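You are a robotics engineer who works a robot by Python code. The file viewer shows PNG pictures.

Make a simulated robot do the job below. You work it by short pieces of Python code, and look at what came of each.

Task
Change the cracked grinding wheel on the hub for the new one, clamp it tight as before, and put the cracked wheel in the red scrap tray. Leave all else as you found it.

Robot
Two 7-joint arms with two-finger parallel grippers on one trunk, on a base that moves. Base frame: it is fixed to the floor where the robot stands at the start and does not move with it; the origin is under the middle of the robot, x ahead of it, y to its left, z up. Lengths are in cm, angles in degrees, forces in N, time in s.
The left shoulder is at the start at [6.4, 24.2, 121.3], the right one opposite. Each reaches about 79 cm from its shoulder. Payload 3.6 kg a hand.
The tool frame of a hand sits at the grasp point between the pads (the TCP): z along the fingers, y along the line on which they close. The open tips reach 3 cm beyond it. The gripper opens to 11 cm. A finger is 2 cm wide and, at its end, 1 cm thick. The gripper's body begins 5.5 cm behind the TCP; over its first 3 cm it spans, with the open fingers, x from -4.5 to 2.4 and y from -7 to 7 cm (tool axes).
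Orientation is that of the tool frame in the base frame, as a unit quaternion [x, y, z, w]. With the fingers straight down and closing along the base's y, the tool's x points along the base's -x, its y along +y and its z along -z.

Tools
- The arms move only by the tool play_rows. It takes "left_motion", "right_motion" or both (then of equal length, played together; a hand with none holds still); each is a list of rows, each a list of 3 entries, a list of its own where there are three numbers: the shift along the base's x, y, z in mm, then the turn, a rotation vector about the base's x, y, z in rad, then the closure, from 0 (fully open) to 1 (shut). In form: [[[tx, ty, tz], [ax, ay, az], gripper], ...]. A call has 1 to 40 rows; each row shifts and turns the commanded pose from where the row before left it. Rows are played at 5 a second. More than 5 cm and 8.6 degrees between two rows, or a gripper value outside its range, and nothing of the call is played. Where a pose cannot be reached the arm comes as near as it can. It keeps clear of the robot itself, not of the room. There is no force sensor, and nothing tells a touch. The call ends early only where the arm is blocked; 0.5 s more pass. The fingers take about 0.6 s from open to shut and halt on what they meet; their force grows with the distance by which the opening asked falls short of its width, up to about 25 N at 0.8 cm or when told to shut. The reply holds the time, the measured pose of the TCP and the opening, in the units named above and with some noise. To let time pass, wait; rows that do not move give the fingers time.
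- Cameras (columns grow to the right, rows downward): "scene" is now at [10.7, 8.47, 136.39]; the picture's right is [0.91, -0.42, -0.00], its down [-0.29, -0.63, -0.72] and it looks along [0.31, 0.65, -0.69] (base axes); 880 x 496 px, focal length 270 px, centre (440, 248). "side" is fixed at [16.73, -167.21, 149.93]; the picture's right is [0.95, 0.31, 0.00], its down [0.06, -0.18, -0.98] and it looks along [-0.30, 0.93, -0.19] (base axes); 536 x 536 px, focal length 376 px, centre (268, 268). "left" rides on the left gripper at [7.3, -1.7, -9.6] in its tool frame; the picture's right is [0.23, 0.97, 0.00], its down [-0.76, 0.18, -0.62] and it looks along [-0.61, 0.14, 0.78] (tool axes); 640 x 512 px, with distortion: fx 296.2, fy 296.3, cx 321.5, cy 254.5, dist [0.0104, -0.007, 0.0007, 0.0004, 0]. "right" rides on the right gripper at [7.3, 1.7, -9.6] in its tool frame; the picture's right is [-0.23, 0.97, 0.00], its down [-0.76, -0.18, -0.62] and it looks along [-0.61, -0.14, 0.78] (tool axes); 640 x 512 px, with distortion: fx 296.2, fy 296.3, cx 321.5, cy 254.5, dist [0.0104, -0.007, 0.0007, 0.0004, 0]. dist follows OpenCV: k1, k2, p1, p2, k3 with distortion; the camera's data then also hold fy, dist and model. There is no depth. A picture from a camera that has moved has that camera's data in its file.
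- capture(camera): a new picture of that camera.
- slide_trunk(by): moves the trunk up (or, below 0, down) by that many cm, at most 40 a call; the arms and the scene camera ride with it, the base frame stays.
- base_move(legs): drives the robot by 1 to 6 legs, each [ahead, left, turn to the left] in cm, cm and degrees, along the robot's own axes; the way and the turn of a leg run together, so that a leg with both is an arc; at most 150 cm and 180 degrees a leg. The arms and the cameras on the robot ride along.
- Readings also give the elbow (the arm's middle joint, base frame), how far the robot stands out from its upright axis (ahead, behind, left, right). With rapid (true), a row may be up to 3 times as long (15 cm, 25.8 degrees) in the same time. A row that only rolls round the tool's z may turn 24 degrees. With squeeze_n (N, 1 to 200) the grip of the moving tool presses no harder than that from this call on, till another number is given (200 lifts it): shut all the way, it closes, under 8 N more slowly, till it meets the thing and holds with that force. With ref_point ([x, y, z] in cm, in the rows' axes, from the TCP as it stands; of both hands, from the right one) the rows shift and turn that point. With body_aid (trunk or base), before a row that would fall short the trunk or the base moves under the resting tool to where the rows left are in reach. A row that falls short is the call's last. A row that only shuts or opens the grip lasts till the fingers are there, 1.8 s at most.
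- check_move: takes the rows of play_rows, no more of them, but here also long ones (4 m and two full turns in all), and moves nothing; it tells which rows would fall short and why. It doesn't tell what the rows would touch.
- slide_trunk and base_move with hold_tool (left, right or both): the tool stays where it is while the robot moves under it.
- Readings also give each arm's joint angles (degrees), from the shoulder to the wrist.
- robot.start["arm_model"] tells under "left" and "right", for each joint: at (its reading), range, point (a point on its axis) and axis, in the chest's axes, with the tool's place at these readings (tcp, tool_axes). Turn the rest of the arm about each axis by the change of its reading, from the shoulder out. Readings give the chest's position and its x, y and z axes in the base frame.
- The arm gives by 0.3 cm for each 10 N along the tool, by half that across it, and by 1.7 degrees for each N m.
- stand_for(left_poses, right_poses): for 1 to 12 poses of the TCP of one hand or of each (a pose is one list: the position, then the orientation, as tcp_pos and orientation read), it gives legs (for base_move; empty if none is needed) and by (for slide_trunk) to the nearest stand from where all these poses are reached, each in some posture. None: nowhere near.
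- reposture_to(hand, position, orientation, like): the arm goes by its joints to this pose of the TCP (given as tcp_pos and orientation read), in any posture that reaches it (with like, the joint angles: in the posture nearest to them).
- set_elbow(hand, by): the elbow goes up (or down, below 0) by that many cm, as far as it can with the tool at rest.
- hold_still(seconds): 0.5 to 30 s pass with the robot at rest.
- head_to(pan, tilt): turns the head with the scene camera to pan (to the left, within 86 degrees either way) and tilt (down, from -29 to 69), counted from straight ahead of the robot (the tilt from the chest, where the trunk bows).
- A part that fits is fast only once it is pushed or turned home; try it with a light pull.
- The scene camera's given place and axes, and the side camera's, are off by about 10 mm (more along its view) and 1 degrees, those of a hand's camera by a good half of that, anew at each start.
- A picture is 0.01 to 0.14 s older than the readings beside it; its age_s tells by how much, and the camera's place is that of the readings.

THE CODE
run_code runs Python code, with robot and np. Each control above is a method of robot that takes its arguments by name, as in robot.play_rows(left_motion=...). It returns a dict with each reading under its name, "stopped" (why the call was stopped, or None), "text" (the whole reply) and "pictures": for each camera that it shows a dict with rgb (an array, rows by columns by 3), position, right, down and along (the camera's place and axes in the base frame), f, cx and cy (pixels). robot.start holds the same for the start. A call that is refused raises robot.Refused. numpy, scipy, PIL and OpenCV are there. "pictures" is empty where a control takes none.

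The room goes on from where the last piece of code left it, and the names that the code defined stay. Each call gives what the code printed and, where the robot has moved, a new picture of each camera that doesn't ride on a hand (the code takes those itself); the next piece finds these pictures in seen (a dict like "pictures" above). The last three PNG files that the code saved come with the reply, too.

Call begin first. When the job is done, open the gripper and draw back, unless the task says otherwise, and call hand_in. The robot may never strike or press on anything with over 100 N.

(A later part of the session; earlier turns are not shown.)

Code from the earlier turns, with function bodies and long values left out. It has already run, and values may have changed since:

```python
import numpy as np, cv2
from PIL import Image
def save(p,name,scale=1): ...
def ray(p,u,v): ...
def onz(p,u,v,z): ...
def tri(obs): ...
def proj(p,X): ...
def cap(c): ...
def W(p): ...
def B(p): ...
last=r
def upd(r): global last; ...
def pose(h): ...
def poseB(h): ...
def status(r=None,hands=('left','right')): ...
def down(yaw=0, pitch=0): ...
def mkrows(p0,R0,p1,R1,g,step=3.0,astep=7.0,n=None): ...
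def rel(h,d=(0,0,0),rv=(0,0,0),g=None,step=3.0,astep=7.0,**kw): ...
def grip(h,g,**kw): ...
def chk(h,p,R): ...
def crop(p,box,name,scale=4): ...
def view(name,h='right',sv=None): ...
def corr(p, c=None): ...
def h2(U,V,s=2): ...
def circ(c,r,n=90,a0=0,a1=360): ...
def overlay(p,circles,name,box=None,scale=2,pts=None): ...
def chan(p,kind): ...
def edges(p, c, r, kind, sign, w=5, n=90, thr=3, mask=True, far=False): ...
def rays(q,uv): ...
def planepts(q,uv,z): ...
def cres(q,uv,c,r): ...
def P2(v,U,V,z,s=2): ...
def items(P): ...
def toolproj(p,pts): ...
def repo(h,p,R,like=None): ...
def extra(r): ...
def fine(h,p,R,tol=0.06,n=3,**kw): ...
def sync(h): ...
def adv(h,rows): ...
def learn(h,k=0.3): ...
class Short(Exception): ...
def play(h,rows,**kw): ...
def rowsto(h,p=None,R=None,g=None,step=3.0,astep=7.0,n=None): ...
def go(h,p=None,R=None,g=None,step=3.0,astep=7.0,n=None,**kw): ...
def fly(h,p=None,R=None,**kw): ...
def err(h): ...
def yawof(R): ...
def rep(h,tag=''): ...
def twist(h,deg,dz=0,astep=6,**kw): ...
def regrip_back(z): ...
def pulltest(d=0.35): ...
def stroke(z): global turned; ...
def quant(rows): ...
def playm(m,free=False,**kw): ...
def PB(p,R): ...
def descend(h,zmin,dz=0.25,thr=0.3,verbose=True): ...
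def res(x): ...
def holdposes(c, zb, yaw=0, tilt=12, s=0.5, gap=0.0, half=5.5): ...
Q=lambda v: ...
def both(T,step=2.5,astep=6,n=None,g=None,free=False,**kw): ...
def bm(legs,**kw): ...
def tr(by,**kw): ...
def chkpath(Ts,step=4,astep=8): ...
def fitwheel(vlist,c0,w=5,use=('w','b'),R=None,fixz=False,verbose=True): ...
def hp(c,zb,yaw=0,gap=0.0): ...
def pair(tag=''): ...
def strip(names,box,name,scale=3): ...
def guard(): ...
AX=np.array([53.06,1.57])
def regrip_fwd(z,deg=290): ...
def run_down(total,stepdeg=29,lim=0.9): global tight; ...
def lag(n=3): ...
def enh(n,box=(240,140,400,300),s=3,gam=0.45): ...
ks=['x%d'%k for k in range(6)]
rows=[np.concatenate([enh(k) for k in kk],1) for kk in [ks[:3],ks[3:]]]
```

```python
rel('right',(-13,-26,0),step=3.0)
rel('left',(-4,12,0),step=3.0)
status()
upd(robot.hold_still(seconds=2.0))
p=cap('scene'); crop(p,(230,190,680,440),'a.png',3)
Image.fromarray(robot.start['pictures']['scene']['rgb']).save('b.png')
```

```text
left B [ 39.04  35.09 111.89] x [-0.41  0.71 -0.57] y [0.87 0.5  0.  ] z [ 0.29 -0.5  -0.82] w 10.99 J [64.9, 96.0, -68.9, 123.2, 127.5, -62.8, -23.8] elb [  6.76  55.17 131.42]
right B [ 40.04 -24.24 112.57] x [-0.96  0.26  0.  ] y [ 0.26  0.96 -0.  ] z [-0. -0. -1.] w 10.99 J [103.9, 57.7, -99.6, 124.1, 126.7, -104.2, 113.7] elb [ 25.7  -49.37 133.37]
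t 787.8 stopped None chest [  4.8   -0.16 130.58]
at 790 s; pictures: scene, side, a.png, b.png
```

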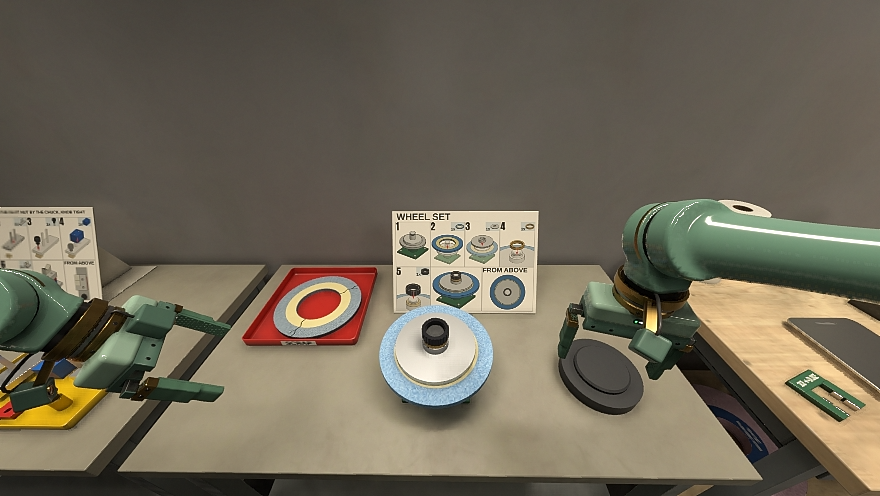

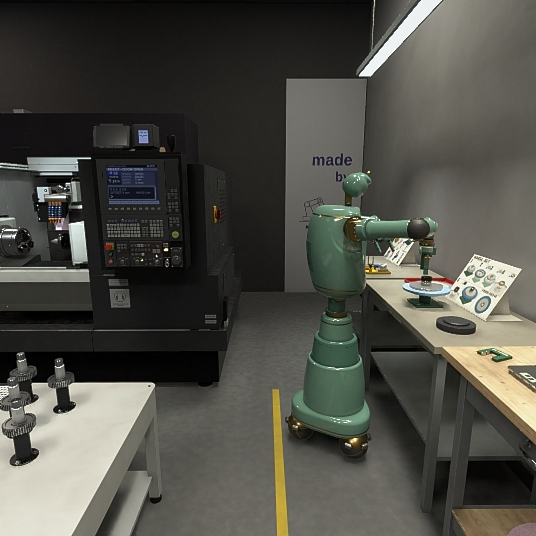

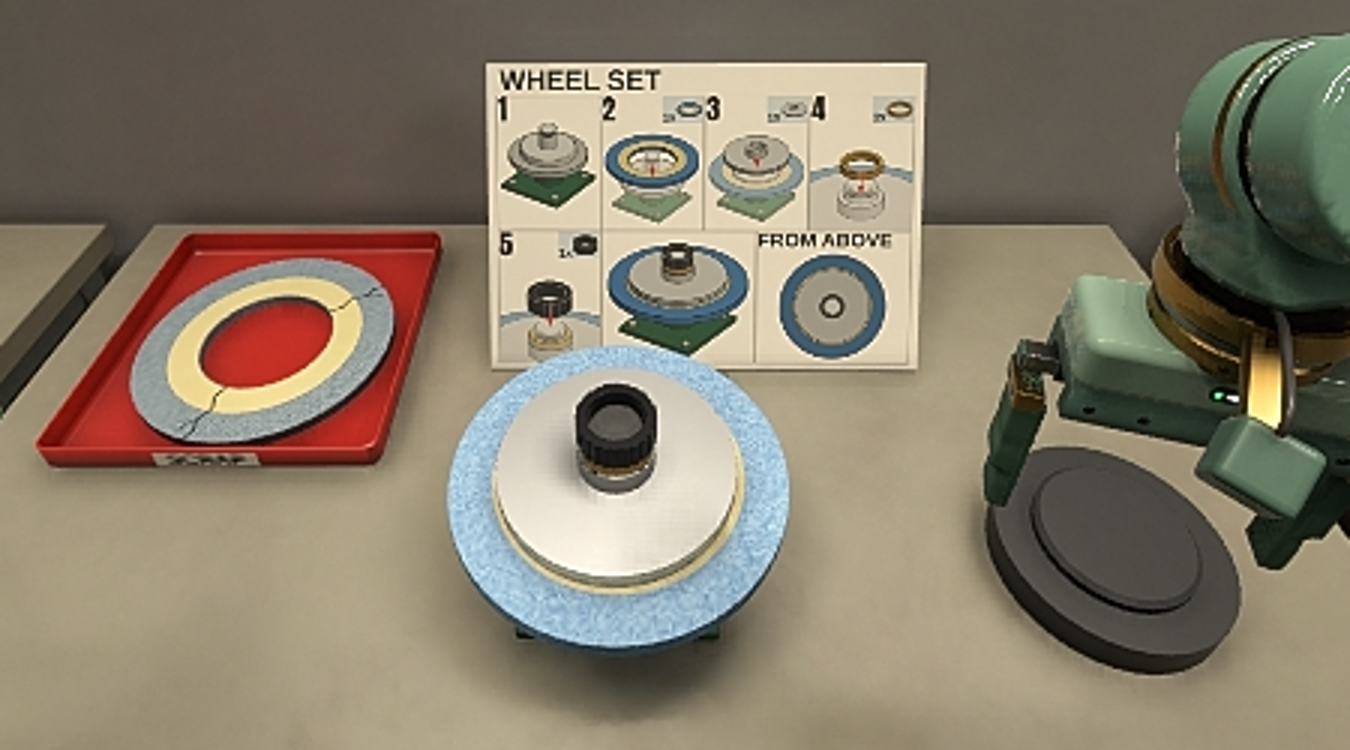

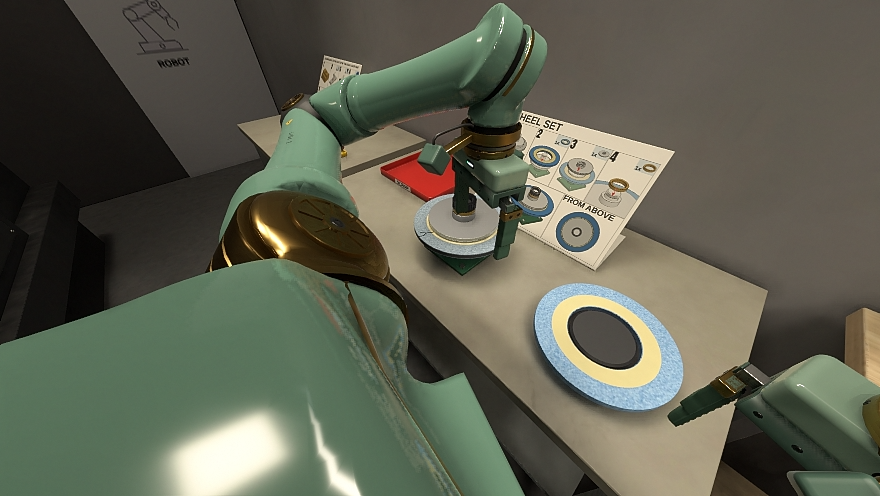

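Request:
hand_in()

```text
Handed in.
```

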